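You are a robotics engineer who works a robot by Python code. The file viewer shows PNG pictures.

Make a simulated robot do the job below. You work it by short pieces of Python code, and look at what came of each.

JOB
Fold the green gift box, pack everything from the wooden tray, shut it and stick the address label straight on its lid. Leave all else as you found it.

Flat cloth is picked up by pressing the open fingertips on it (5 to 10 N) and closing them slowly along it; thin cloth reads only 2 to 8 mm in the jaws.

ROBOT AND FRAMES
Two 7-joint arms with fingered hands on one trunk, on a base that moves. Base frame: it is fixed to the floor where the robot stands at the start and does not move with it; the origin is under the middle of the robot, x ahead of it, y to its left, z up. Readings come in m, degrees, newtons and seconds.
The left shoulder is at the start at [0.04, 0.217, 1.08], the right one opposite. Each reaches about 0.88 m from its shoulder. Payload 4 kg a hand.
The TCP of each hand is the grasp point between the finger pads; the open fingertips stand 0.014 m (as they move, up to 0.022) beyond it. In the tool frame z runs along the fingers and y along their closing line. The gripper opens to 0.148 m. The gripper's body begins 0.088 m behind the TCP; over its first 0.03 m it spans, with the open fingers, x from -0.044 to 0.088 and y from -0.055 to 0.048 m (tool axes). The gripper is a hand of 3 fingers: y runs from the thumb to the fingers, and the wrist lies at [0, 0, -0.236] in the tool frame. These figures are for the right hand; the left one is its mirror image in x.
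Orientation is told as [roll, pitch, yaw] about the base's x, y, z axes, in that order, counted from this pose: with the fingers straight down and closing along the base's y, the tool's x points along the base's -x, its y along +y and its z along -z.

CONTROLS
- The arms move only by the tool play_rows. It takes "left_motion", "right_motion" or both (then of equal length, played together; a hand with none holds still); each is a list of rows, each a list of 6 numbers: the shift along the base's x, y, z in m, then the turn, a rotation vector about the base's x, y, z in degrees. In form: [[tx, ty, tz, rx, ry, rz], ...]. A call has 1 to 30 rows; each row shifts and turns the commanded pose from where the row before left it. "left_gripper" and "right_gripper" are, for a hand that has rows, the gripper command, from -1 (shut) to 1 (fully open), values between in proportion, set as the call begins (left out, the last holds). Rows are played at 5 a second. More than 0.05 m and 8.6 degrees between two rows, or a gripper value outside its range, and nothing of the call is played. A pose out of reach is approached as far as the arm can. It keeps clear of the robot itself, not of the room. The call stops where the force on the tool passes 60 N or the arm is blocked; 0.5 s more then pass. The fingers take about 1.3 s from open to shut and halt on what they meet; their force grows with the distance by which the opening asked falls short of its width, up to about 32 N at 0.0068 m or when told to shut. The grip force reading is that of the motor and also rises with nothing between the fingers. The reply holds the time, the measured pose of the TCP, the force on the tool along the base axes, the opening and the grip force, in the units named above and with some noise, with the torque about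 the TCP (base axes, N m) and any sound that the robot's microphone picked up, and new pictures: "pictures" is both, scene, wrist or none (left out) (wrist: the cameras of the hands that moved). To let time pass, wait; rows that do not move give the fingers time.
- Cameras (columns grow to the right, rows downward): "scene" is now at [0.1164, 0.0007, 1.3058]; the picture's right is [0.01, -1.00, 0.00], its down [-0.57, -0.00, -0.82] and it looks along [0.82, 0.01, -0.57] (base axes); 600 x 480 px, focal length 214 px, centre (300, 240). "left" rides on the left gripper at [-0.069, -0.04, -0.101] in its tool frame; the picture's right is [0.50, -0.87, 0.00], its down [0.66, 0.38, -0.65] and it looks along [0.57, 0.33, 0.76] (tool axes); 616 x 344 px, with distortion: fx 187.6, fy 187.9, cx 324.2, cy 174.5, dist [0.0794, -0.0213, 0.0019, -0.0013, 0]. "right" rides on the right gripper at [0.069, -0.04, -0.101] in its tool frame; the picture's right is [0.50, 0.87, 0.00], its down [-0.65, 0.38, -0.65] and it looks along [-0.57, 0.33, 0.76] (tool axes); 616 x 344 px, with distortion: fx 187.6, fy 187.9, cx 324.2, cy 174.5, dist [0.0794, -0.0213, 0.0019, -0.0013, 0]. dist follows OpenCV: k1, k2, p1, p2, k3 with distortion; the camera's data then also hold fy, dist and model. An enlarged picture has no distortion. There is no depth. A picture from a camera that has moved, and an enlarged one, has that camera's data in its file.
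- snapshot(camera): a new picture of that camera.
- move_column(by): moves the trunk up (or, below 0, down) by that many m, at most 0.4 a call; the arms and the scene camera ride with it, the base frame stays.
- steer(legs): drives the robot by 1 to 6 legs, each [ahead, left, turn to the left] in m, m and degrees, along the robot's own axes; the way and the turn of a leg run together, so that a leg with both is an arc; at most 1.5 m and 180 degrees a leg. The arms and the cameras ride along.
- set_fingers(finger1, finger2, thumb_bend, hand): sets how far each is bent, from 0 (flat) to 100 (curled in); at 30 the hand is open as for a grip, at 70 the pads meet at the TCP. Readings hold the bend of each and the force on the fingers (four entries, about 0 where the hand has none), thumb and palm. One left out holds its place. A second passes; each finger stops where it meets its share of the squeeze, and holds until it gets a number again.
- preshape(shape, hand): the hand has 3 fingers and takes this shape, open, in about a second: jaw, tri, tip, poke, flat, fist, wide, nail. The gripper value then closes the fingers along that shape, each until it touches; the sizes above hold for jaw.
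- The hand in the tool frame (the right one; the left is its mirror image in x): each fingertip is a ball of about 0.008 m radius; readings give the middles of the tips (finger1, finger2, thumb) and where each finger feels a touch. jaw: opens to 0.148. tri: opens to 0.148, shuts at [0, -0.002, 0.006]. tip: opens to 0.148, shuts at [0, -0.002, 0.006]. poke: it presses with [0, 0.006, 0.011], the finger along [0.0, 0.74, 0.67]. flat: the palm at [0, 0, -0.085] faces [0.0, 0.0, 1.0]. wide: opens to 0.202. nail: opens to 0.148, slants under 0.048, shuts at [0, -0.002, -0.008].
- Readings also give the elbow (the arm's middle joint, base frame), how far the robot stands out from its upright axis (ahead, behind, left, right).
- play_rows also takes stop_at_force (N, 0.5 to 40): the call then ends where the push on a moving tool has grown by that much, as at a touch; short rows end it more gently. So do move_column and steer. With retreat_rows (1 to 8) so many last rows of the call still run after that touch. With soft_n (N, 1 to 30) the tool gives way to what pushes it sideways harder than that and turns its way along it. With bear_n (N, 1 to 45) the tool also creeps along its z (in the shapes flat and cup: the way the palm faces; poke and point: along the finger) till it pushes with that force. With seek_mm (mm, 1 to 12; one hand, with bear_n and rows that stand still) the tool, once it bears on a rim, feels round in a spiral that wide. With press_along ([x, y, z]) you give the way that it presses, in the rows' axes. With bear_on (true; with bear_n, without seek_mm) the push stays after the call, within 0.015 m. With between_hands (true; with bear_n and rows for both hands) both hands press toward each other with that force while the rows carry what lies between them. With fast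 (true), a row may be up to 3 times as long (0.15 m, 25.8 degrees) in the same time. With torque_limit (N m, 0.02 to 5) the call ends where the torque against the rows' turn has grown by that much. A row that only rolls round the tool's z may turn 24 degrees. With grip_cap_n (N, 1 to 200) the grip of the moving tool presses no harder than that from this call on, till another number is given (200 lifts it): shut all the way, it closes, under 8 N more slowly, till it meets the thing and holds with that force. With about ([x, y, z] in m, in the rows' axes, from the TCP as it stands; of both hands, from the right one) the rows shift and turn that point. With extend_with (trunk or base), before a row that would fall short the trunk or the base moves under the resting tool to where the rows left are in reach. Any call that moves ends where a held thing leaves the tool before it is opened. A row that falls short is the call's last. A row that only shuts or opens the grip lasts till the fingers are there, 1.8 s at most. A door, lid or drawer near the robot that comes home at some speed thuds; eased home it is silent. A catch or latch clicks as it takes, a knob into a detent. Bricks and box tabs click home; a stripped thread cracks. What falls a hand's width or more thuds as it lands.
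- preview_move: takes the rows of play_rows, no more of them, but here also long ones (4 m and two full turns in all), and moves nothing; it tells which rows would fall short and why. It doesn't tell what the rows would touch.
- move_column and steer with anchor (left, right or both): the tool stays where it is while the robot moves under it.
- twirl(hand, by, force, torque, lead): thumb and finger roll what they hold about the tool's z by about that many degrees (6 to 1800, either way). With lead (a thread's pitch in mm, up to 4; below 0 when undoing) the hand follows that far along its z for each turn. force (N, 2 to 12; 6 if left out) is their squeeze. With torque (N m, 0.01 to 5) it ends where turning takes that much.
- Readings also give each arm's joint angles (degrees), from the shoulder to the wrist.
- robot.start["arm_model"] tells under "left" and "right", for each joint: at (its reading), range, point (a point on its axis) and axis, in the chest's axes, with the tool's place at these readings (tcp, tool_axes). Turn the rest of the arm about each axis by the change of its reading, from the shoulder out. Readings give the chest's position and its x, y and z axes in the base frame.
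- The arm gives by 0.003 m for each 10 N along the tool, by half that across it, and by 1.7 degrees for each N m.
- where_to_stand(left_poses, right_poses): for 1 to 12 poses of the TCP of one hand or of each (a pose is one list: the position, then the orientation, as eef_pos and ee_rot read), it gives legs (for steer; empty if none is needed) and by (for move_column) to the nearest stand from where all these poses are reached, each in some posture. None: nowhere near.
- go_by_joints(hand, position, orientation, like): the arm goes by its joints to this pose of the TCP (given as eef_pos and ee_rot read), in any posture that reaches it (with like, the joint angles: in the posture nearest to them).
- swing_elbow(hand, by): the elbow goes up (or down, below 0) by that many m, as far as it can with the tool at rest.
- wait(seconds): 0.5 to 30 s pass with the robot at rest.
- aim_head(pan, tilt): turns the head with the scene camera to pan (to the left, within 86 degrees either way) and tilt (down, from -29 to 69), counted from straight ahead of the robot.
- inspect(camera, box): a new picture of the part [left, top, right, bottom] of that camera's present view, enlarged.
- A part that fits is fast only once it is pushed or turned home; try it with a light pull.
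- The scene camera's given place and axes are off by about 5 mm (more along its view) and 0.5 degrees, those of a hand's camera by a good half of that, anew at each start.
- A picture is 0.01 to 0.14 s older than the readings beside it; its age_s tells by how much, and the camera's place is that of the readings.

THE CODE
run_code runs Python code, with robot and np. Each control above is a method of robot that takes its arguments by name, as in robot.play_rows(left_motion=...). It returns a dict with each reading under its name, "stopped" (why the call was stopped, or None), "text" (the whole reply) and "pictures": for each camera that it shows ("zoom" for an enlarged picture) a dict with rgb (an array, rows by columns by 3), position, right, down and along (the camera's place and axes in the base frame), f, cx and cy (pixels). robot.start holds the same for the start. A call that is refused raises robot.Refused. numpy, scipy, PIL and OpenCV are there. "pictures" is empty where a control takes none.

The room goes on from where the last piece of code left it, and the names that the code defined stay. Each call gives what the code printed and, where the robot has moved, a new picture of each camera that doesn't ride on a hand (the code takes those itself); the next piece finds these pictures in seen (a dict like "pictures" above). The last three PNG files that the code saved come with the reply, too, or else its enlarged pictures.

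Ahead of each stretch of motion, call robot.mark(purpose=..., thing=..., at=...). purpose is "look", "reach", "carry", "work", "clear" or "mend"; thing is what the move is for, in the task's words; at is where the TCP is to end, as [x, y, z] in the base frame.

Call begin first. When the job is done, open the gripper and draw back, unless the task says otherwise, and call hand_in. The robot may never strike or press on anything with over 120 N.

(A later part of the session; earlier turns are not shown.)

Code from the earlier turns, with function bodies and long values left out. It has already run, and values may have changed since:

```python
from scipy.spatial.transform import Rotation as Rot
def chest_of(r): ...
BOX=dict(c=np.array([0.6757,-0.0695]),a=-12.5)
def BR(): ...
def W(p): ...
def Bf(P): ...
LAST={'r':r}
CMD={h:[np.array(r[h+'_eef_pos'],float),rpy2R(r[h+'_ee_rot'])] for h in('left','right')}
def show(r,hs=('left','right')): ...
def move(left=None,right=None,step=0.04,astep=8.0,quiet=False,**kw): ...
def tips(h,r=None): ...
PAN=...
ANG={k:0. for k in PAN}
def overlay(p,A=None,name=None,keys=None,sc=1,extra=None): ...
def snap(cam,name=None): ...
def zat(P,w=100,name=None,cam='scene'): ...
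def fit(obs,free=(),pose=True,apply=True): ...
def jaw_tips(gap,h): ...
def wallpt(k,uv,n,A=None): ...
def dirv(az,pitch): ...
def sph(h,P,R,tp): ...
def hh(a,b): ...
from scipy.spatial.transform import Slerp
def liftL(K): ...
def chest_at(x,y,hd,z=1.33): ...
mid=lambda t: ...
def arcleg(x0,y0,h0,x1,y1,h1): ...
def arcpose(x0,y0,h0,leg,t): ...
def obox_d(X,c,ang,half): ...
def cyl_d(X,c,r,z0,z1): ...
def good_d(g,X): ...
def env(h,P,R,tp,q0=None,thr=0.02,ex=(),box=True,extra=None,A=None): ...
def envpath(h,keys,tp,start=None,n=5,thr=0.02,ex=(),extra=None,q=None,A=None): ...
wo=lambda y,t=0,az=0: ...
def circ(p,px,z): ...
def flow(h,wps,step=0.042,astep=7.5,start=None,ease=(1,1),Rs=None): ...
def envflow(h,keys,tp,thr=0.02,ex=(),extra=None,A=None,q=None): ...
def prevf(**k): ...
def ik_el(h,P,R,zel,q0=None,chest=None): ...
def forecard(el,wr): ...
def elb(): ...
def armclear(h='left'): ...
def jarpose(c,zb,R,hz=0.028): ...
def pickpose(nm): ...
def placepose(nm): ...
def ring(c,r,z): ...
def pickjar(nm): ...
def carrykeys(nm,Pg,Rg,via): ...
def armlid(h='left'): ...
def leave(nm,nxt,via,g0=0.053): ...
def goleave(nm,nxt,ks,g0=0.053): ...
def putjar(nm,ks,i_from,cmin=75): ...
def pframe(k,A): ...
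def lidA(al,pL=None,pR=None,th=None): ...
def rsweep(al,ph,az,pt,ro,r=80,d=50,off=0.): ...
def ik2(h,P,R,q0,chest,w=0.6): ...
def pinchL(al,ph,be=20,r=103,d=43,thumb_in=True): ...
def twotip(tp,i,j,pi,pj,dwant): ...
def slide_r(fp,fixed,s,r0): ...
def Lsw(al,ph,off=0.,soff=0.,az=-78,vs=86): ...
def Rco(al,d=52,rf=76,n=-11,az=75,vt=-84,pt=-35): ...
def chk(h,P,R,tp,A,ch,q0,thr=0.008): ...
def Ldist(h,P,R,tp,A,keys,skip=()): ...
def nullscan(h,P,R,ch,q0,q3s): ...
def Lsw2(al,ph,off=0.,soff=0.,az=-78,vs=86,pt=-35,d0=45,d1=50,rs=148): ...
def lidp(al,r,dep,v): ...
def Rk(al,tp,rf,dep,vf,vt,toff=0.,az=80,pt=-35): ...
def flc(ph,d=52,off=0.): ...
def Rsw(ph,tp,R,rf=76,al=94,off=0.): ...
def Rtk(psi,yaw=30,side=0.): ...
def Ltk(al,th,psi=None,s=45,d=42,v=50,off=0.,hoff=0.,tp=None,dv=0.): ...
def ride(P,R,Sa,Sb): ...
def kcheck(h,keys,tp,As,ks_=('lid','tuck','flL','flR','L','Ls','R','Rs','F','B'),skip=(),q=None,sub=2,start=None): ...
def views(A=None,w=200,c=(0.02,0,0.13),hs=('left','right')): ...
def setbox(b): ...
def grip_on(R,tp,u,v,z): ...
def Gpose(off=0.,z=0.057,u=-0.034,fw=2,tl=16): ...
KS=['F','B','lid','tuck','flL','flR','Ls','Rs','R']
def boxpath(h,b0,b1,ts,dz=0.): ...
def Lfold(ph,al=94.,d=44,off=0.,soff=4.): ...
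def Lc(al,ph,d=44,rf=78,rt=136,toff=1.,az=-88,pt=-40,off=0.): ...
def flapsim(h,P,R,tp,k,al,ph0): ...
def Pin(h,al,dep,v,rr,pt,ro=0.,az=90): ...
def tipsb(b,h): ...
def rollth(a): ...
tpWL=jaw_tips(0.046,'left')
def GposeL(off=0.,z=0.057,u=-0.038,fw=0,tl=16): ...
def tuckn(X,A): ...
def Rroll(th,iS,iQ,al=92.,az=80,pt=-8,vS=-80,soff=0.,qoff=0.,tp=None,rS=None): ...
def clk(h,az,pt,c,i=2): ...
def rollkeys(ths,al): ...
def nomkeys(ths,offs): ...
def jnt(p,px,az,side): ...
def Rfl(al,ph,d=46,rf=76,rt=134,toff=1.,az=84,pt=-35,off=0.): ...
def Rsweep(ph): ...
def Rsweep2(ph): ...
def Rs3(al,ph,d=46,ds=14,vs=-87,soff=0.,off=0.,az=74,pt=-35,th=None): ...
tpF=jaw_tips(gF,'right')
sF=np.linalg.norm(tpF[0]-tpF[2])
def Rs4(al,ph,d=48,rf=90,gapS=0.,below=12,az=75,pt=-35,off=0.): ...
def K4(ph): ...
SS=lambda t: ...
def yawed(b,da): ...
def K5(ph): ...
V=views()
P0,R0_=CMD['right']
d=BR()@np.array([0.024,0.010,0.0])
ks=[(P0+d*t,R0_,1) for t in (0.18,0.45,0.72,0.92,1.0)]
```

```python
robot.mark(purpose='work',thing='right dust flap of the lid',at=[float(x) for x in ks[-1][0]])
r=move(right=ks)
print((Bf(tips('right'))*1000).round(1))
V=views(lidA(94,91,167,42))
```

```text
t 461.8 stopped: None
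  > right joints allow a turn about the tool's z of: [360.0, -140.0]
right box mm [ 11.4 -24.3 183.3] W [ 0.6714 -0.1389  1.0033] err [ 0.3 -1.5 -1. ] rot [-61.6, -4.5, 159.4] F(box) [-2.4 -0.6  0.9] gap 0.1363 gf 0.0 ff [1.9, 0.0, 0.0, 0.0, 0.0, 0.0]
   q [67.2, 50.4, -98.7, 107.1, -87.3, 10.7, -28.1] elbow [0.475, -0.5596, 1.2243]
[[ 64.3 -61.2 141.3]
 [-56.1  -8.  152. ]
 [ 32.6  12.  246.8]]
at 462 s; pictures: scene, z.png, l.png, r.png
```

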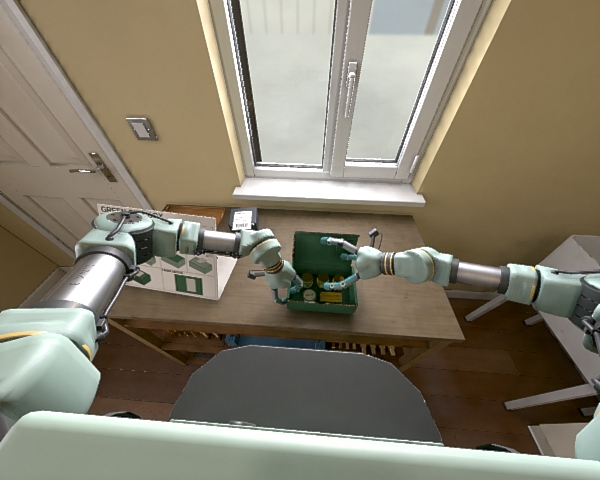

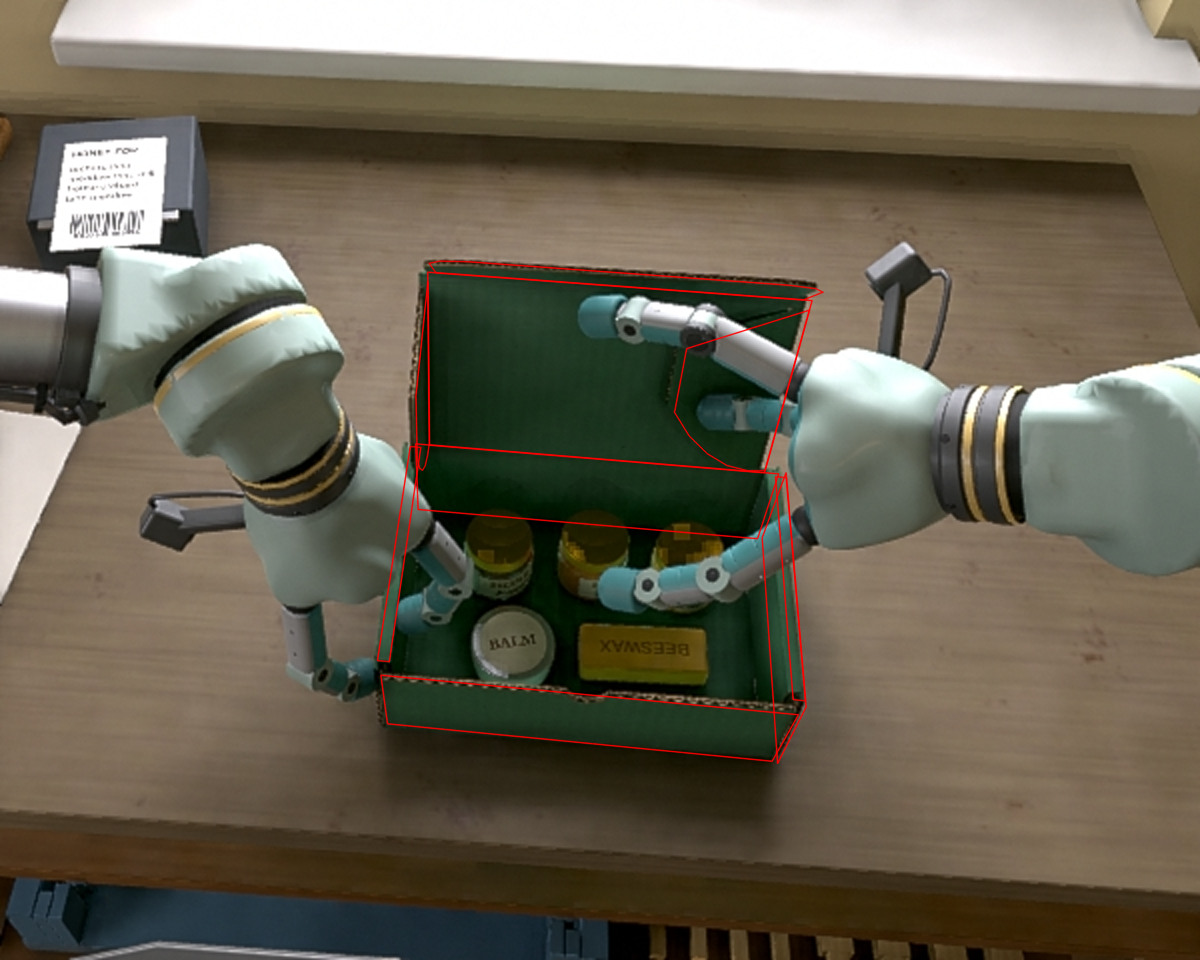

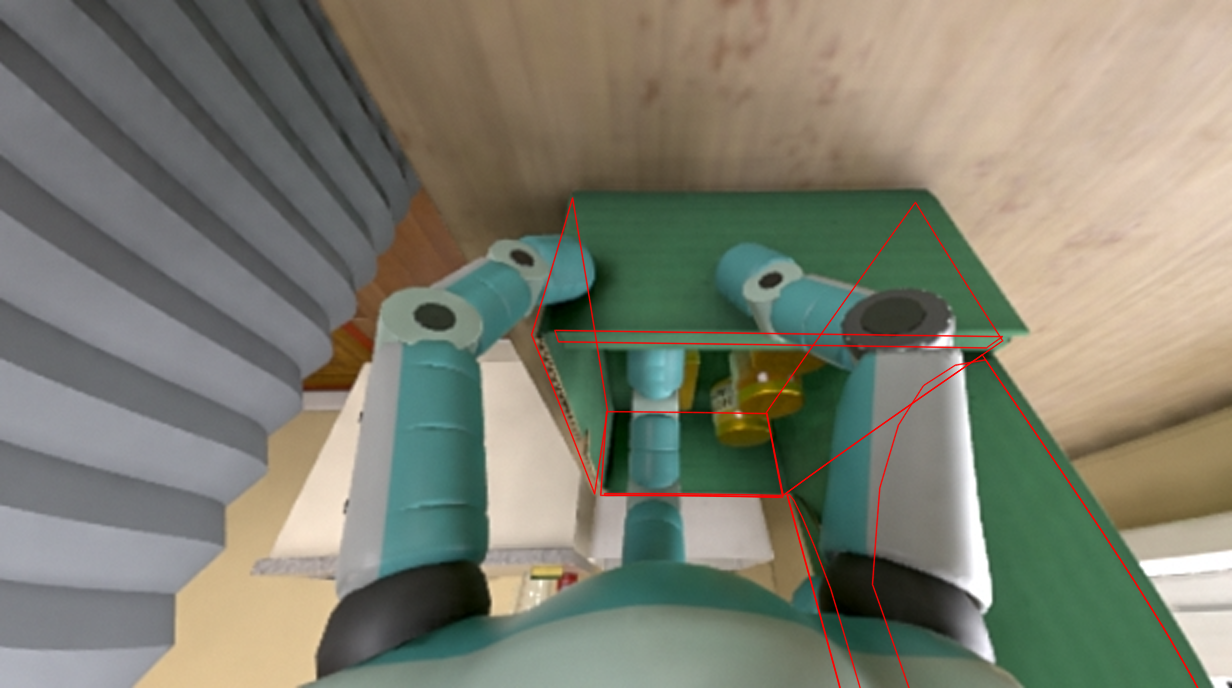

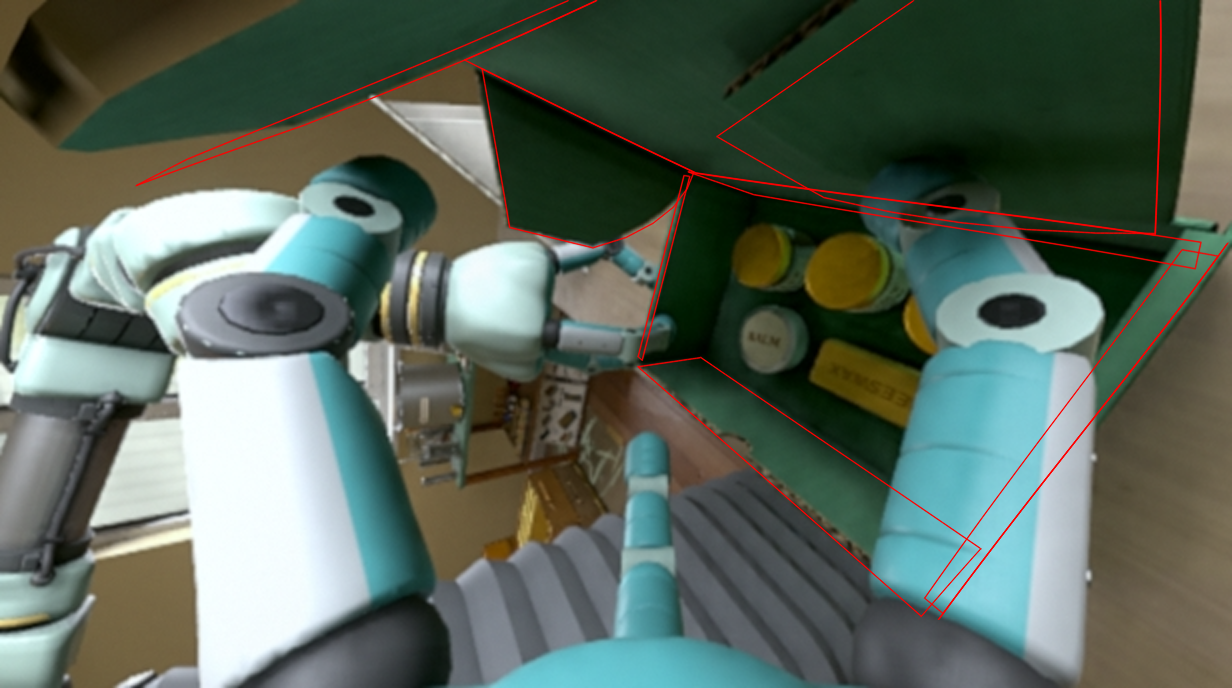

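```python
z,l,rr=V
fit([(z,'lid',(290,-102),(808,297),2),(z,'lid',(290,102),(428,274),2),(z,'F',(-147,-110.5),(801,704),2),(z,'F',(-147,110.5),(381,675),2),(z,'F',(-74,-110.5),(773,754),2),(z,'F',(-74,110.5),(387,724),2),
     (rr,'flR',(261.5,-166),(727,94),2),(rr,'lid',(290,102),(466,58),2)],free=('lid','flR'))
print('alpha',180-ANG['B']-ANG['lid'])
def Rtk(al,th,psi=None,s=45,d=45,v=-5,off=0.,hoff=0.,gap=0.0764,dv=0.,az=90):
    tp=jaw_tips(gap,'right');sp=np.linalg.norm(tp[0]-tp[1]);A=lidA(al,91,93,th);f=wallpt('tuck',(290+d,v),-10.4-off,A)
    if psi is None:
        fp=lambda r:lidp(al,r,-10.6-hoff,v+dv);r=slide_r(fp,f,sp,(0,140));g=fp(r)
    else: g=f+sp*np.array([np.cos(np.radians(psi)),0,np.sin(np.radians(psi))]);r=None
    P,R=twotip(tp,1,0,f,g,dirv(az,-(90-s)));return P,R,A,r
ch=chest_of(LAST['r']);q0=np.array(LAST['r']['right_joint angles'])
for gap in (0.0764,0.066):
  for s in (45,30,15):
    print('gap',gap,'s',s);q=q0.copy();tp=jaw_tips(gap,'right')
    for al in (75,50,30,21):
        P,R,A,r_=Rtk(al,106,s=s,gap=gap,d=48);print(al,round(r_),end=' ');q=chk('right',P,R,tp,A,ch,q,thr=0.006)
```

```text
pose [ 0.6611 -0.1153] 3.82 {'lid': -3.5, 'flR': 173.1} res mm [0.9 2.  1.9 1.2 0.3 1.6 0.8 1.4]
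alpha 93.65932103439985
gap 0.0764 s 45
75 87 [[62, -5, 161], [-9, -5, 197], [50, 41, 225]] az 112 pt -36 {'f13-lid': 4, 'f1tip-lid': 0, 'f23-tuck': 3, 'f2tip-tuck': 0}  q [74, 27, -92, 62, -66, 82, -83] 0
50 87 [[26, -5, 148], [-54, -5, 150], [-12, 44, 198]] az 92 pt -45 {'f13-lid': 4, 'f1tip-lid': 0, 'thtip-lid': 4, 'f23-tuck': 3, 'f2tip-tuck': 0}  q [69, 40, -90, 97, -88, 50, -60] 0
30 87 [[4, -5, 127], [-72, -5, 102], [-49, 43, 162]] az 74 pt -41 {'f13-lid': 4, 'f1tip-lid': 0, 'thtip-lid': 6, 'f23-tuck': 3, 'f2tip-tuck': 0}  q [55, 45, -84, 110, -122, 37, -44] 0
21 87 [[-3, -5, 116], [-74, -5, 79], [-62, 41, 143]] az 68 pt -36 {'f22-F': 3, 'f23-F': -2, 'f2tip-F': -2, 'f13-lid': 4, 'f1tip-lid': 0, 'f23-tuck': 3, 'f2tip-tuck': 0}  q [46, 46, -81, 112, -134, 31, -43] 0
gap 0.0764 s 30
75 87 [[62, -5, 161], [-9, -5, 197], [43, 53, 213]] az 125 pt -49 {'f13-lid': 5, 'f1tip-lid': 0, 'th3-lid': 0, 'thtip-lid': -5, 'f23-tuck': 4, 'f2tip-tuck': 0, 'th3-tuck': 2, 'thtip-tuck': -3}  q [81, 19, -102, 57, -72, 89, -81] 0
50 87 [[26, -5, 148], [-54, -5, 150], [-12, 55, 184]] az 93 pt -60 {'f13-lid': 5, 'f1tip-lid': 0, 'th3-lid': -2, 'thtip-lid': -7, 'f23-tuck': 4, 'f2tip-tuck': 0, 'th3-tuck': 0, 'thtip-tuck': -3}  q [77, 33, -97, 98, -103, 61, -45] 0
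30 87 [[4, -5, 127], [-72, -5, 102], [-45, 54, 149]] az 63 pt -54 {'f13-lid': 5, 'f1tip-lid': 0, 'th3-lid': -1, 'thtip-lid': -6, 'f23-tuck': 4, 'f2tip-tuck': 0, 'th3-tuck': 1, 'thtip-tuck': -3}  q [65, 39, -93, 115, -145, 56, -24] 0
21 87 [[-3, -5, 116], [-74, -5, 79], [-56, 53, 131]] az 55 pt -48 {'f23-F': -1, 'f2tip-F': -2, 'f13-lid': 5, 'f1tip-lid': 0, 'th3-lid': 1, 'thtip-lid': -5, 'f23-tuck': 4, 'f2tip-tuck': 0, 'th3-tuck': 2, 'thtip-tuck': -3}  q [46, 39, -77, 118, -161, 61, -33] 0
gap 0.0764 s 15
75 87 [[62, -5, 161], [-9, -5, 197], [35, 61, 197]] az 146 pt -59 {'f13-lid': 6, 'f1tip-lid': 0, 'th2-lid': -3, 'th3-lid': -8, 'thtip-lid': -3, 'f23-tuck': 5, 'f2tip-tuck': 0, 'th2-tuck': -1, 'th3-tuck': -3, 'thtip-tuck': 4}  q [87, 9, -111, 50, -78, 99, -83] 0
50 87 [[26, -5, 148], [-54, -5, 150], [-13, 62, 167]] az 97 pt -75 {'f13-lid': 6, 'f1tip-lid': 0, 'th2-lid': -4, 'th3-lid': -8, 'thtip-lid': -2, 'f23-tuck': 5, 'f2tip-tuck': 0, 'th2-tuck': -2, 'th3-tuck': -3, 'thtip-tuck': 5}  q [84, 25, -103, 96, -111, 72, -39] 0
30 87 [[4, -5, 127], [-72, -5, 102], [-40, 62, 133]] az 42 pt -66 {'f13-lid': 6, 'f1tip-lid': 0, 'th2-lid': -3, 'th3-lid': -8, 'thtip-lid': -2, 'f23-tuck': 5, 'f2tip-tuck': 0, 'th2-tuck': -1, 'th3-tuck': -3, 'thtip-tuck': 5}  q [83, 26, -115, 115, -149, 65, -4] 0
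21 87 [[-3, -5, 116], [-74, -5, 79], [-48, 61, 115]] az 33 pt -58 {'f23-F': 0, 'f2tip-F': -2, 'f13-lid': 5, 'f1tip-lid': 0, 'th2-lid': -3, 'th3-lid': -8, 'thtip-lid': -3, 'f23-tuck': 5, 'f2tip-tuck': 0, 'th2-tuck': -1, 'th3-tuck': -3, 'thtip-tuck': 4}  q [84, 24, -123, 118, -164, 65, 8] 6
gap 0.066 s 45
75 102 [[58, -5, 175], [-9, -5, 197], [38, 37, 229]] az 106 pt -41 {'f13-lid': 4, 'f1tip-lid': 0, 'f23-tuck': 4, 'f2tip-tuck': 0, 'thtip-tuck': 5}  q [76, 31, -93, 74, -68, 71, -77] 0
50 102 [[17, -5, 159], [-54, -5, 150], [-24, 38, 198]] az 83 pt -44 {'f13-lid': 4, 'f1tip-lid': 0, 'thtip-lid': 6, 'f23-tuck': 4, 'f2tip-tuck': 0, 'thtip-tuck': 4}  q [68, 43, -91, 105, -99, 43, -51] 0
30 102 [[-9, -5, 135], [-72, -5, 102], [-61, 36, 159]] az 68 pt -36 {'f13-lid': 4, 'f1tip-lid': 0, 'f23-tuck': 4, 'f2tip-tuck': 0}  q [48, 47, -81, 114, -134, 33, -41] 0
21 102 [[-17, -5, 121], [-74, -5, 79], [-74, 34, 139]] az 65 pt -31 {'f22-F': 1, 'f23-F': -3, 'f2tip-F': -2, 'f13-lid': 3, 'f1tip-lid': 0, 'f23-tuck': 3, 'f2tip-tuck': 0}  q [38, 47, -75, 113, -141, 25, -46] 0
gap 0.066 s 30
75 102 [[58, -5, 175], [-9, -5, 197], [34, 48, 217]] az 117 pt -54 {'f13-lid': 4, 'f1tip-lid': 0, 'th3-lid': 1, 'thtip-lid': -4, 'f23-tuck': 5, 'f2tip-tuck': 0, 'th3-tuck': 0, 'thtip-tuck': -6}  q [85, 24, -103, 72, -74, 76, -71] 0
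50 102 [[17, -5, 159], [-54, -5, 150], [-22, 48, 186]] az 78 pt -59 {'f13-lid': 4, 'f1tip-lid': 0, 'th3-lid': 1, 'thtip-lid': -5, 'f23-tuck': 5, 'f2tip-tuck': 0, 'th3-tuck': -1, 'thtip-tuck': -7}  q [77, 36, -97, 108, -117, 56, -34] 0
30 102 [[-9, -5, 135], [-72, -5, 102], [-55, 47, 148]] az 55 pt -48 {'f13-lid': 4, 'f1tip-lid': 0, 'th3-lid': 3, 'thtip-lid': -3, 'f23-tuck': 5, 'f2tip-tuck': 0, 'th3-tuck': 1, 'thtip-tuck': -5}  q [50, 41, -80, 121, -160, 62, -31] 0
21 102 [[-17, -5, 121], [-74, -5, 79], [-67, 45, 129]] az 50 pt -41 {'f22-F': 5, 'f23-F': -2, 'f2tip-F': -2, 'f13-lid': 4, 'f1tip-lid': 0, 'th3-lid': 5, 'thtip-lid': -1, 'f23-tuck': 4, 'f2tip-tuck': 0, 'th3-tuck': 4, 'thtip-tuck': -3}  q [19, 34, -47, 120, -164, 66, -63] 4
gap 0.066 s 15
75 102 [[58, -5, 175], [-9, -5, 197], [29, 54, 202]] az 138 pt -66 {'f13-lid': 5, 'f1tip-lid': 0, 'th2-lid': 0, 'th3-lid': -4, 'thtip-lid': 1, 'f23-tuck': 5, 'f2tip-tuck': 0, 'th2-tuck': -1, 'th3-tuck': -8, 'thtip-tuck': -3}  q [91, 15, -113, 67, -79, 84, -69] 0
50 102 [[17, -5, 159], [-54, -5, 150], [-20, 54, 171]] az 65 pt -73 {'f13-lid': 5, 'f1tip-lid': 0, 'th2-lid': 0, 'th3-lid': -5, 'thtip-lid': 2, 'f23-tuck': 5, 'f2tip-tuck': 0, 'th2-tuck': -2, 'th3-tuck': -8, 'thtip-tuck': -3}  q [86, 27, -106, 106, -123, 68, -25] 0
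30 102 [[-9, -5, 135], [-72, -5, 102], [-48, 54, 134]] az 33 pt -58 {'f13-lid': 5, 'f1tip-lid': 0, 'th2-lid': 1, 'th3-lid': -4, 'thtip-lid': 1, 'f23-tuck': 5, 'f2tip-tuck': 0, 'th2-tuck': 0, 'th3-tuck': -9, 'thtip-tuck': -4}  q [86, 24, -123, 121, -164, 66, 9] 4
21 102 [[-17, -5, 121], [-74, -5, 79], [-57, 53, 116]] az 29 pt -50 {'f23-F': -1, 'f2tip-F': -2, 'f13-lid': 5, 'f1tip-lid': 0, 'th2-lid': 3, 'th3-lid': -4, 'thtip-lid': 0, 'f23-tuck': 5, 'f2tip-tuck': 0, 'th2-tuck': 1, 'th3-tuck': -9, 'thtip-tuck': -5}  q [82, 26, -119, 119, -164, 65, 2] 25
at 462 s; pictures: none, as the robot has not moved
```

```python
for gap in (0.066,0.060):
  for s in (50,56):
    print('gap',gap,'s',s);q=q0.copy();tp=jaw_tips(gap,'right')
    for al in (75,50,30,23):
        P,R,A,r_=Rtk(al,106,s=s,gap=gap,d=43);print(al,round(r_),end=' ');q=chk('right',P,R,tp,A,ch,q,thr=0.009)
P,R,A,_=Rtk(80,48,psi=-25,s=52,gap=0.062,d=45);chk('right',P,R,jaw_tips(0.062,'right'),A,ch,q0,thr=0.012)
```

```text
gap 0.066 s 50
75 96 [[59, -5, 170], [-5, -5, 200], [47, 32, 230]] az 108 pt -34 {'f13-lid': 3, 'f1tip-lid': 0, 'f23-tuck': 3, 'f2tip-tuck': 0}  q [72, 30, -89, 66, -64, 78, -83] 0
50 96 [[20, -5, 155], [-51, -5, 155], [-16, 35, 202]] az 90 pt -40 {'f13-lid': 4, 'f1tip-lid': 0, 'thtip-lid': 8, 'f23-tuck': 3, 'f2tip-tuck': 0, 'thtip-tuck': 8}  q [66, 42, -88, 98, -83, 46, -65] 0
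30 96 [[-4, -5, 132], [-71, -5, 107], [-54, 33, 165]] az 75 pt -35 {'f13-lid': 3, 'f1tip-lid': 0, 'thtip-lid': 9, 'f23-tuck': 3, 'f2tip-tuck': 0}  q [53, 47, -84, 109, -111, 29, -54] 0
23 96 [[-10, -5, 122], [-73, -5, 89], [-65, 32, 149]] az 71 pt -32 {'f23-F': 8, 'f2tip-F': 7, 'f13-lid': 3, 'f1tip-lid': 0, 'f23-tuck': 3, 'f2tip-tuck': 0}  q [47, 47, -83, 110, -118, 23, -54] 0
gap 0.066 s 56
75 96 [[59, -5, 170], [-5, -5, 200], [49, 27, 233]] az 104 pt -28 {'f12-lid': 9, 'f13-lid': 3, 'f1tip-lid': 0, 'f22-tuck': 8, 'f23-tuck': 3, 'f2tip-tuck': 0}  q [68, 32, -84, 66, -62, 76, -85] 0
50 96 [[20, -5, 155], [-51, -5, 155], [-16, 29, 206]] az 90 pt -34 {'f13-lid': 3, 'f1tip-lid': 0, 'f22-tuck': 9, 'f23-tuck': 3, 'f2tip-tuck': 0}  q [61, 43, -84, 96, -76, 46, -75] 0
30 96 [[-4, -5, 132], [-71, -5, 107], [-56, 28, 168]] az 78 pt -30 {'f12-lid': 9, 'f13-lid': 3, 'f1tip-lid': 0, 'f22-tuck': 8, 'f23-tuck': 3, 'f2tip-tuck': 0}  q [51, 47, -84, 105, -87, 24, -77] 0
23 96 [[-10, -5, 122], [-73, -5, 89], [-66, 27, 152]] az 75 pt -27 {'f23-F': 7, 'f2tip-F': 7, 'f12-lid': 9, 'f13-lid': 3, 'f1tip-lid': 0, 'f22-tuck': 8, 'f23-tuck': 3, 'f2tip-tuck': 0}  q [46, 48, -82, 105, -86, 19, -85] 0
gap 0.06 s 50
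75 105 [[57, -5, 179], [-5, -5, 200], [40, 30, 232]] az 104 pt -36 {'f13-lid': 3, 'f1tip-lid': 0, 'f23-tuck': 3, 'f2tip-tuck': 0, 'thtip-tuck': 9}  q [73, 33, -89, 73, -66, 71, -80] 0
50 105 [[15, -5, 162], [-51, -5, 155], [-23, 32, 202]] az 85 pt -40 {'f13-lid': 3, 'f1tip-lid': 0, 'thtip-lid': 8, 'f23-tuck': 3, 'f2tip-tuck': 0, 'thtip-tuck': 8}  q [66, 44, -89, 103, -89, 40, -61] 0
30 105 [[-12, -5, 136], [-71, -5, 107], [-61, 29, 162]] az 72 pt -33 {'f13-lid': 3, 'f1tip-lid': 0, 'f23-tuck': 3, 'f2tip-tuck': 0}  q [49, 48, -82, 111, -118, 26, -53] 0
23 105 [[-19, -5, 125], [-73, -5, 89], [-72, 28, 146]] az 69 pt -29 {'f23-F': 7, 'f2tip-F': 7, 'f13-lid': 3, 'f1tip-lid': 0, 'f23-tuck': 3, 'f2tip-tuck': 0}  q [44, 48, -82, 111, -122, 18, -55] 0
gap 0.06 s 56
75 105 [[57, -5, 179], [-5, -5, 200], [41, 26, 235]] az 102 pt -31 {'f12-lid': 9, 'f13-lid': 3, 'f1tip-lid': 0, 'f22-tuck': 9, 'f23-tuck': 3, 'f2tip-tuck': 0}  q [68, 34, -85, 73, -63, 70, -83] 0
50 105 [[15, -5, 162], [-51, -5, 155], [-23, 27, 205]] az 86 pt -34 {'f12-lid': 9, 'f13-lid': 3, 'f1tip-lid': 0, 'f23-tuck': 3, 'f2tip-tuck': 0}  q [61, 45, -85, 100, -78, 39, -74] 0
30 105 [[-12, -5, 136], [-71, -5, 107], [-63, 24, 165]] az 75 pt -28 {'f12-lid': 8, 'f13-lid': 3, 'f1tip-lid': 0, 'f22-tuck': 9, 'f23-tuck': 3, 'f2tip-tuck': 0}  q [50, 49, -85, 107, -88, 19, -80] 0
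23 105 [[-19, -5, 125], [-73, -5, 89], [-73, 23, 149]] az 73 pt -24 {'f22-F': 8, 'f23-F': 7, 'f2tip-F': 7, 'f12-lid': 8, 'f13-lid': 3, 'f1tip-lid': 0, 'f22-tuck': 8, 'f23-tuck': 3, 'f2tip-tuck': 0}  q [41, 48, -79, 106, -82, 16, -95] 0
[[78, -5, 220], [17, -5, 248], [67, 29, 277]] az 107 pt -32 {'f22-tuck': 7, 'f23-tuck': 2, 'f2tip-tuck': 0}  q [75, 30, -87, 63, -64, 82, -82] 0
at 462 s; pictures: none, as the robot has not moved
```

```python
P0,Ra=CMD['right'];b2=dict(c=BOX['c'].copy(),a=BOX['a'])
o1=tpF[0]@Ra.T
f1p=lambda p,R=Ra:W(np.array(p)/1e3)-tpF[0]@R.T
print((Bf(P0+o1)*1000).round())
gC=0.060;tpC=jaw_tips(gC,'right')
Ppre,Rpre,Apre,_=Rtk(81,48,psi=-22,s=50,gap=gC,d=45,off=14)
sl=Slerp([0,1],Rot.from_matrix([Ra,Rpre]));print('turn',np.degrees(Rot.from_matrix(Rpre@Ra.T).magnitude()))
R1=sl(0.25).as_matrix()
wps=[(f1p((32,-72,143)),Ra),(f1p((-2,-92,147)),Ra),(f1p((-22,-100,180),R1),R1)]
kw=flow('right',wps,step=0.022,astep=5)
for k in kw:
    f=(Bf(k[0]+tpF@k[1].T)*1000).round().astype(int).tolist()
    print(f,flapsim('right',k[0],k[1],tpF,'flR',84,85)[:2],[Ldist('right',k[0],k[1],tpF,lidA(a,91,93,46),['tuck'])[:2] for a in (80,86)],hh(sph('right',k[0],k[1],tpF),sph('left',*CMD['left'],tpWL))[0])
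q=kcheck('right',kw,tpF,lidA(82,91,93,46),ks_=('F','R','Rs'))
prevf(right=kw)
```

```text
[ 61. -60. 143.]
turn 33.024074974283366
[[51, -64, 143], [-68, -10, 153], [21, 9, 248]] (np.float64(173.0), 'f1tip') [(np.float64(0.1), np.str_('thtip')), (np.float64(-8.8), np.str_('th3'))] 63
[[35, -70, 143], [-85, -17, 153], [5, 2, 248]] (np.float64(149.0), 'f1tip') [(np.float64(-8.8), np.str_('thtip')), (np.float64(3.4), np.str_('th3'))] 75
[[15, -82, 144], [-105, -28, 154], [-16, -9, 249]] (np.float64(123.0), 'f1tip') [(np.float64(1.9), np.str_('thtip')), (np.float64(22.3), np.str_('thtip'))] 95
[[-2, -92, 147], [-122, -39, 157], [-33, -19, 252]] (np.float64(106.0), 'f1tip') [(np.float64(18.5), np.str_('thtip')), (np.float64(38.3), np.str_('thtip'))] 111
[[-14, -97, 159], [-136, -50, 173], [-45, -25, 264]] (np.float64(85.0), 'f13') [(np.float64(31.6), np.str_('thtip')), (np.float64(49.2), np.str_('thtip'))] 121
[[-20, -99, 173], [-143, -57, 191], [-50, -27, 279]] (np.float64(85.0), 'f13') [(np.float64(42.4), np.str_('thtip')), (np.float64(57.2), np.str_('thtip'))] 131
[[-22, -100, 180], [-146, -60, 199], [-52, -28, 286]] (np.float64(85.0), 'f13') [(np.float64(48.0), np.str_('thtip')), (np.float64(61.3), np.str_('thtip'))] 136
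0 [-1, -26, 184] 66.7 f12 Rs card  [67, 51, -99, 108, -88, 10, -28] 0
1 [-17, -33, 184] 64.8 f12 Rs card  [66, 53, -99, 111, -96, 10, -21] 0
2 [-37, -44, 185] 63.0 f13 Rs card  [63, 56, -97, 115, -102, 11, -16] 0
3 [-55, -55, 188] 63.0 f1tip Rs card  [62, 59, -97, 118, -104, 11, -15] 0
4 [-67, -62, 202] 73.5 f1tip Rs card  [61, 62, -91, 119, -87, 19, -35] 0
5 [-72, -66, 217] 87.2 f1tip Rs card  [62, 63, -90, 120, -82, 24, -40] 0
6 [-74, -68, 225] 94.4 f1tip Rs card  [63, 63, -89, 120, -81, 27, -42] 0
every row is in reach
at 462 s; pictures: scene
```

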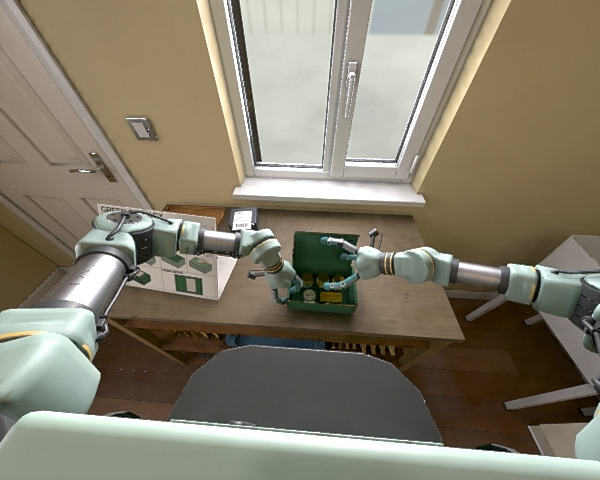

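```python
robot.mark(purpose='clear',thing='right dust flap of the lid',at=[float(x) for x in kw[-1][0]])
r=move(right=kw)
V=views(lidA(82,91,93,44))
```

```text
t 463.7 stopped: None
  > right joints allow a turn about the tool's z of: [330.0, -130.0]
right box mm [-74.4 -67.5 224.5] W [ 0.5913 -0.1876  1.0445] err [ 0.   0.1 -0.4] rot [-58.5, -8.5, 165.6] F(box) [ 0.7 -0.2 -0.2] gap 0.1362 gf 0.0 ff [0.0, 0.0, 0.0, 0.0, 0.1, 0.0]
   q [69.6, 63.4, -97.2, 121.1, -77.9, 22.6, -41.5] elbow [0.4279, -0.6178, 1.2558]
at 464 s; pictures: scene, z.png, l.png, r.png
```

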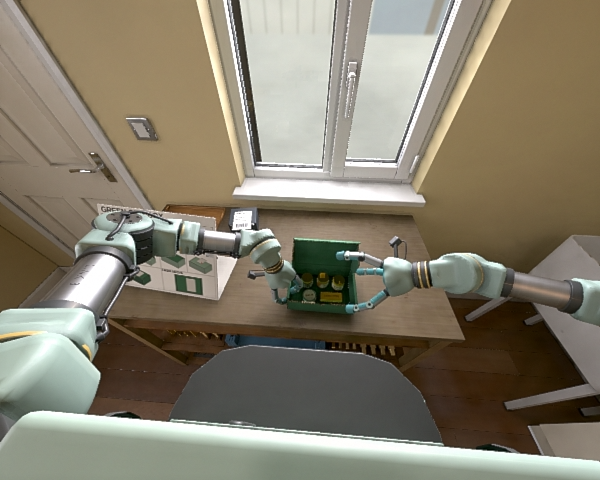

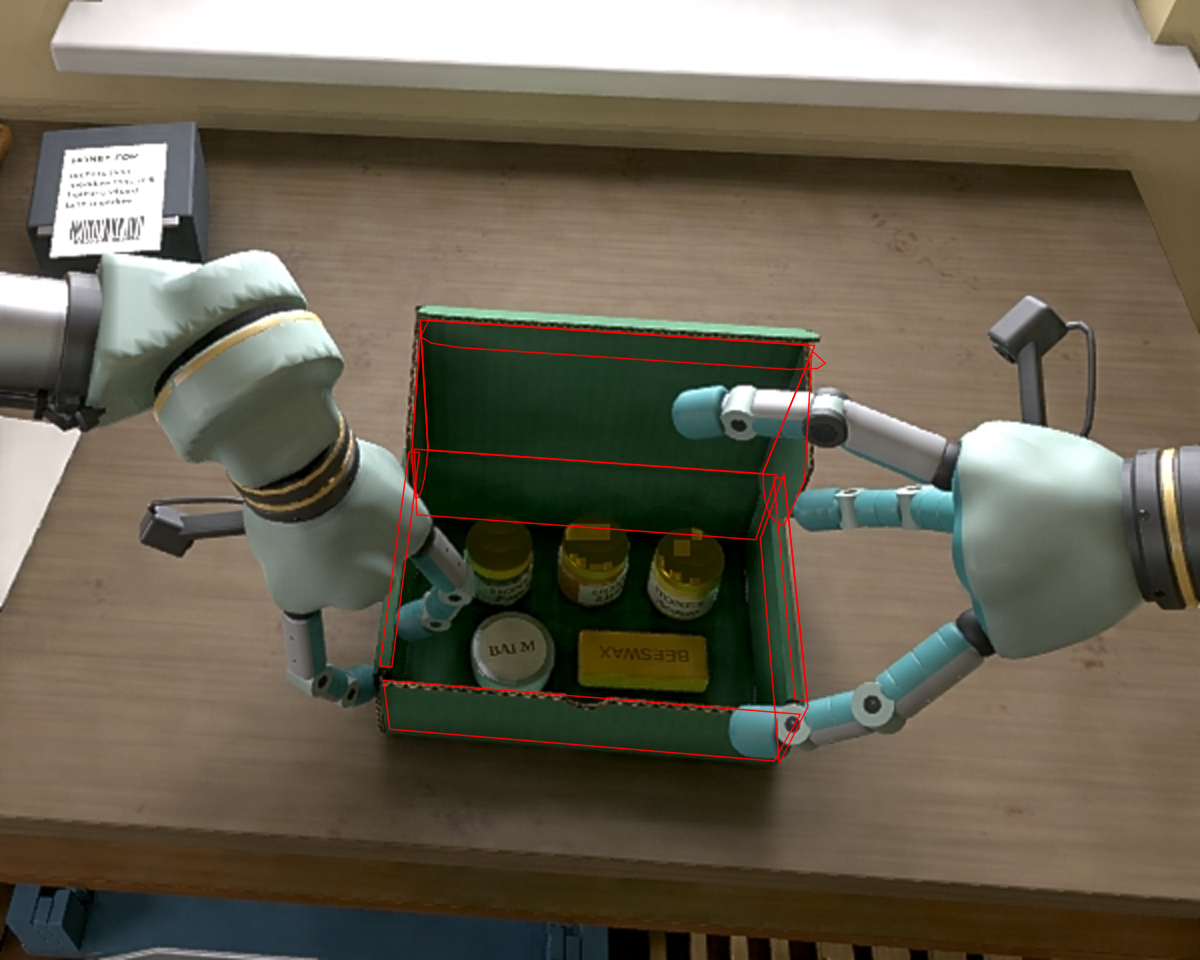

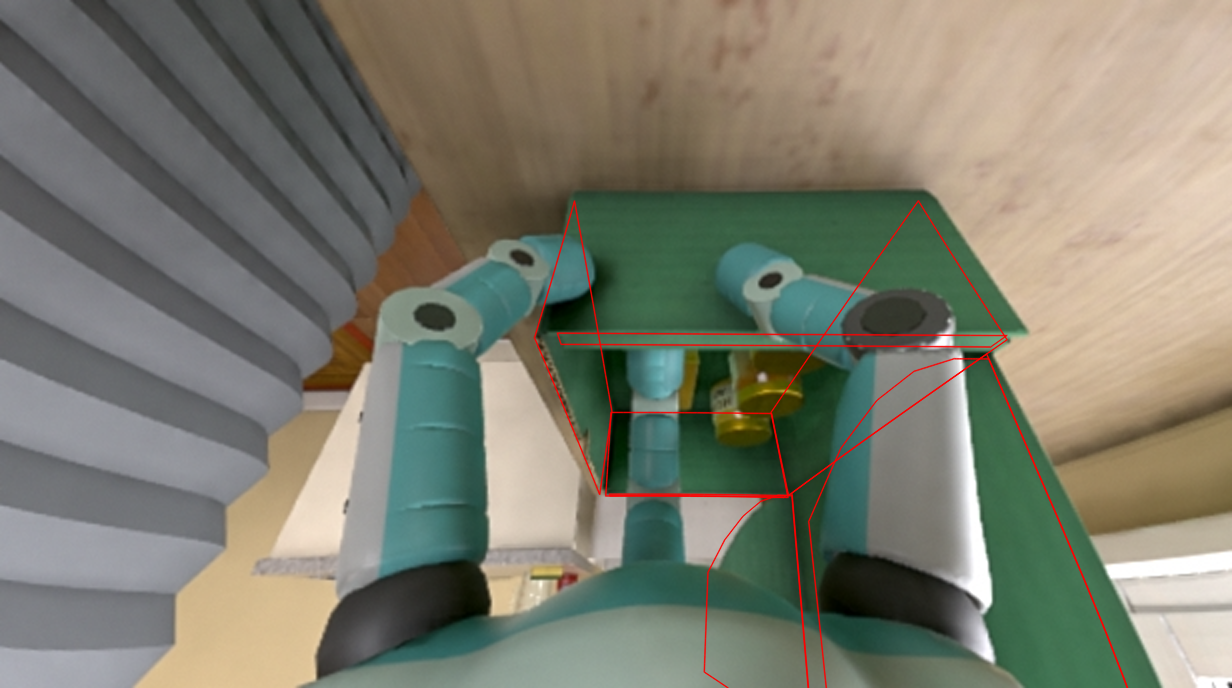

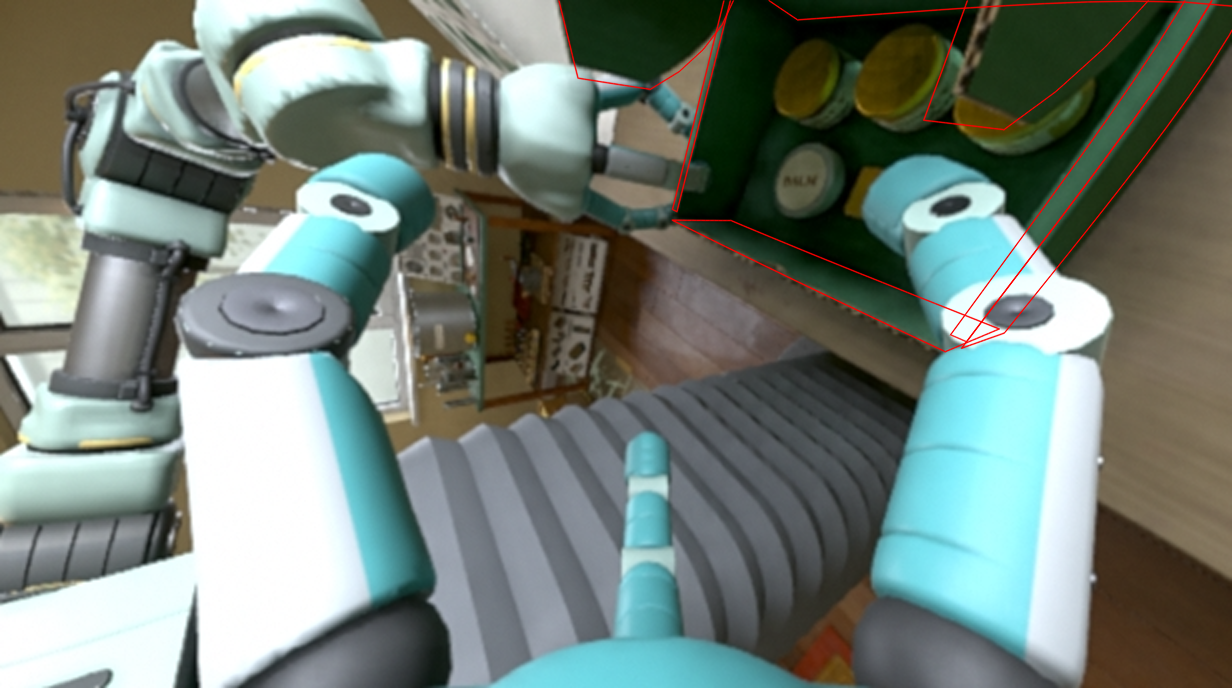

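```python
za=zat(W([0.03,-0.10,0.16]),70,None);overlay(za,lidA(85,91,88,42),'a.png',KS,sc=2)
zb=zat(W([0.03,0.10,0.16]),70,None);overlay(zb,lidA(85,91,88,42),'b.png',KS,sc=2)
```

```text
at 464 s; pictures: a.png, b.png
```

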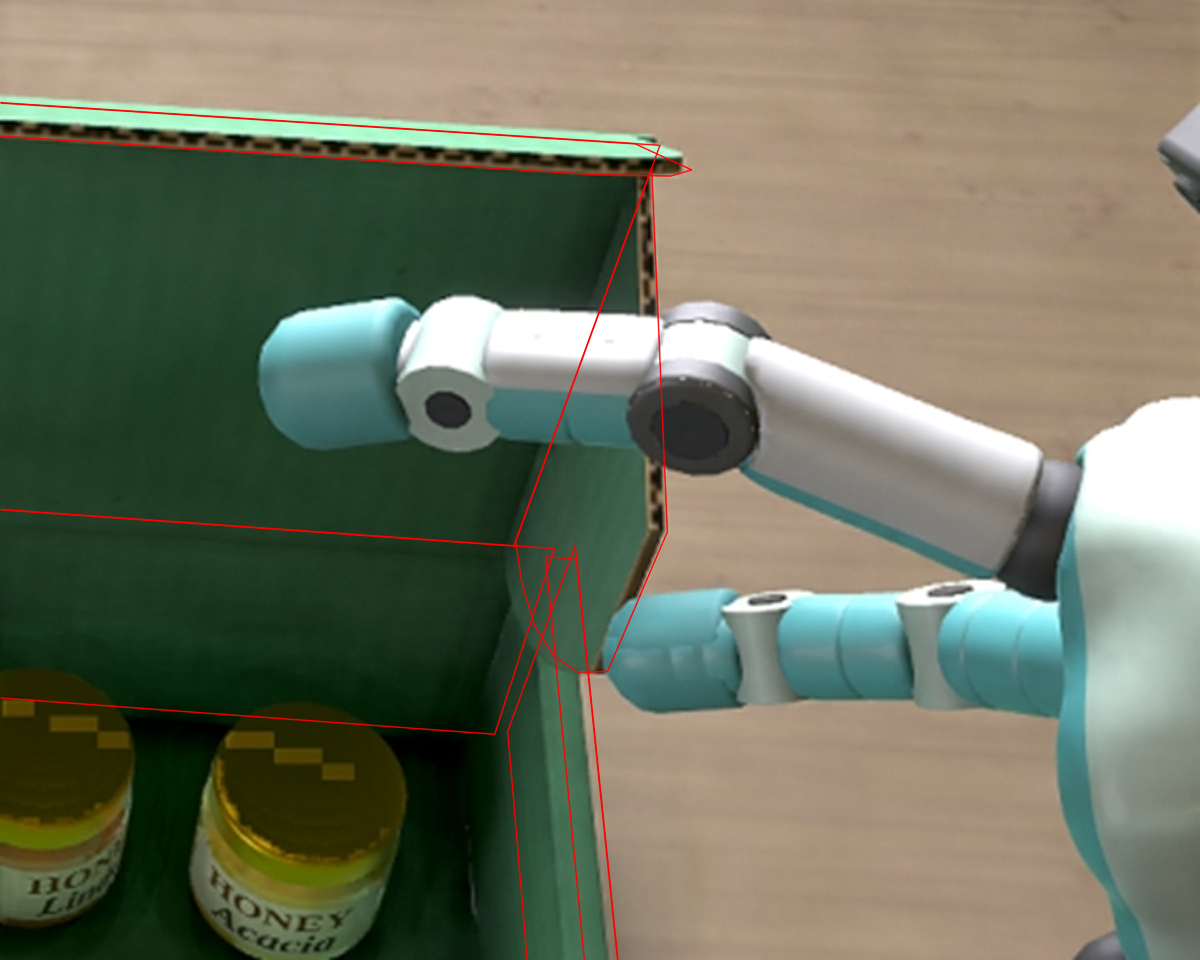

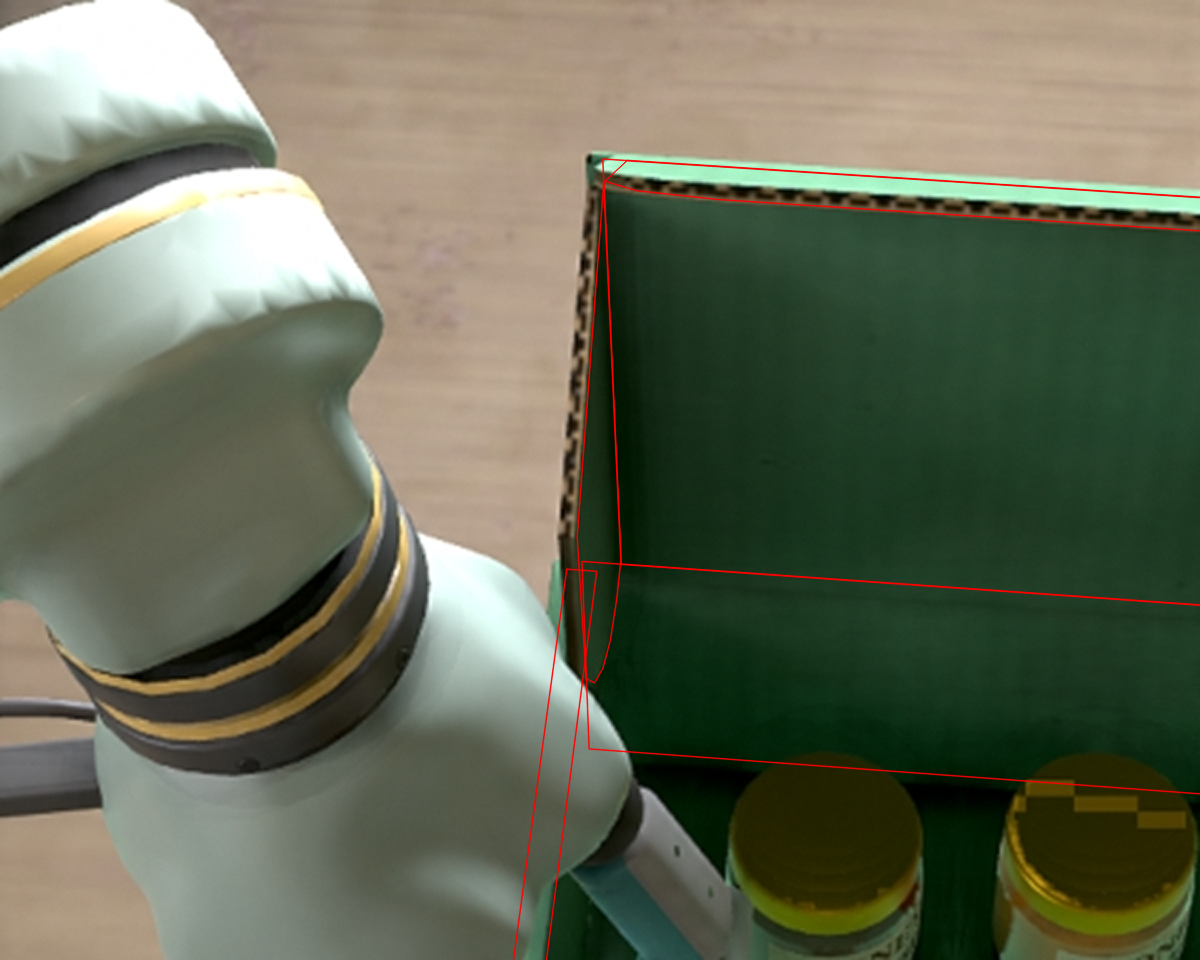

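```python
z,l,rr=V
fit([(za,'lid',(290,-102),(652,143),2),(zb,'lid',(290,102),(597,160),2),(za,'flR',(261.5,-166),(651,531),2),(zb,'flL',(261.5,166),(573,535),2),(za,'tuck',(356.5,-77),(640,173),2),
     (z,'F',(-147,110.5),(381,681),2),(z,'F',(-74,-110.5),(773,762),2),(z,'F',(-74,110.5),(387,730),2),(rr,'flL',(261.5,166),(578,73),2),(rr,'flR',(261.5,-166),(951,92),2)],free=('lid','flR','flL','tuck'))
print('alpha',180-ANG['B']-ANG['lid'])
```

```text
pose [ 0.6606 -0.1157] 3.92 {'lid': 5.5, 'flR': 90.2, 'flL': 91.1, 'tuck': 40.2} res mm [2.1 1.4 1.2 1.8 7.  1.5 0.9 1.8 3.8 1. ]
alpha 84.66149382471505
at 464 s; pictures: none, as the robot has not moved
```

```python
zd=zat(np.array([0.90,0.25,0.88]),60,'d.png')
```

```text
at 464 s; pictures: d.png
```

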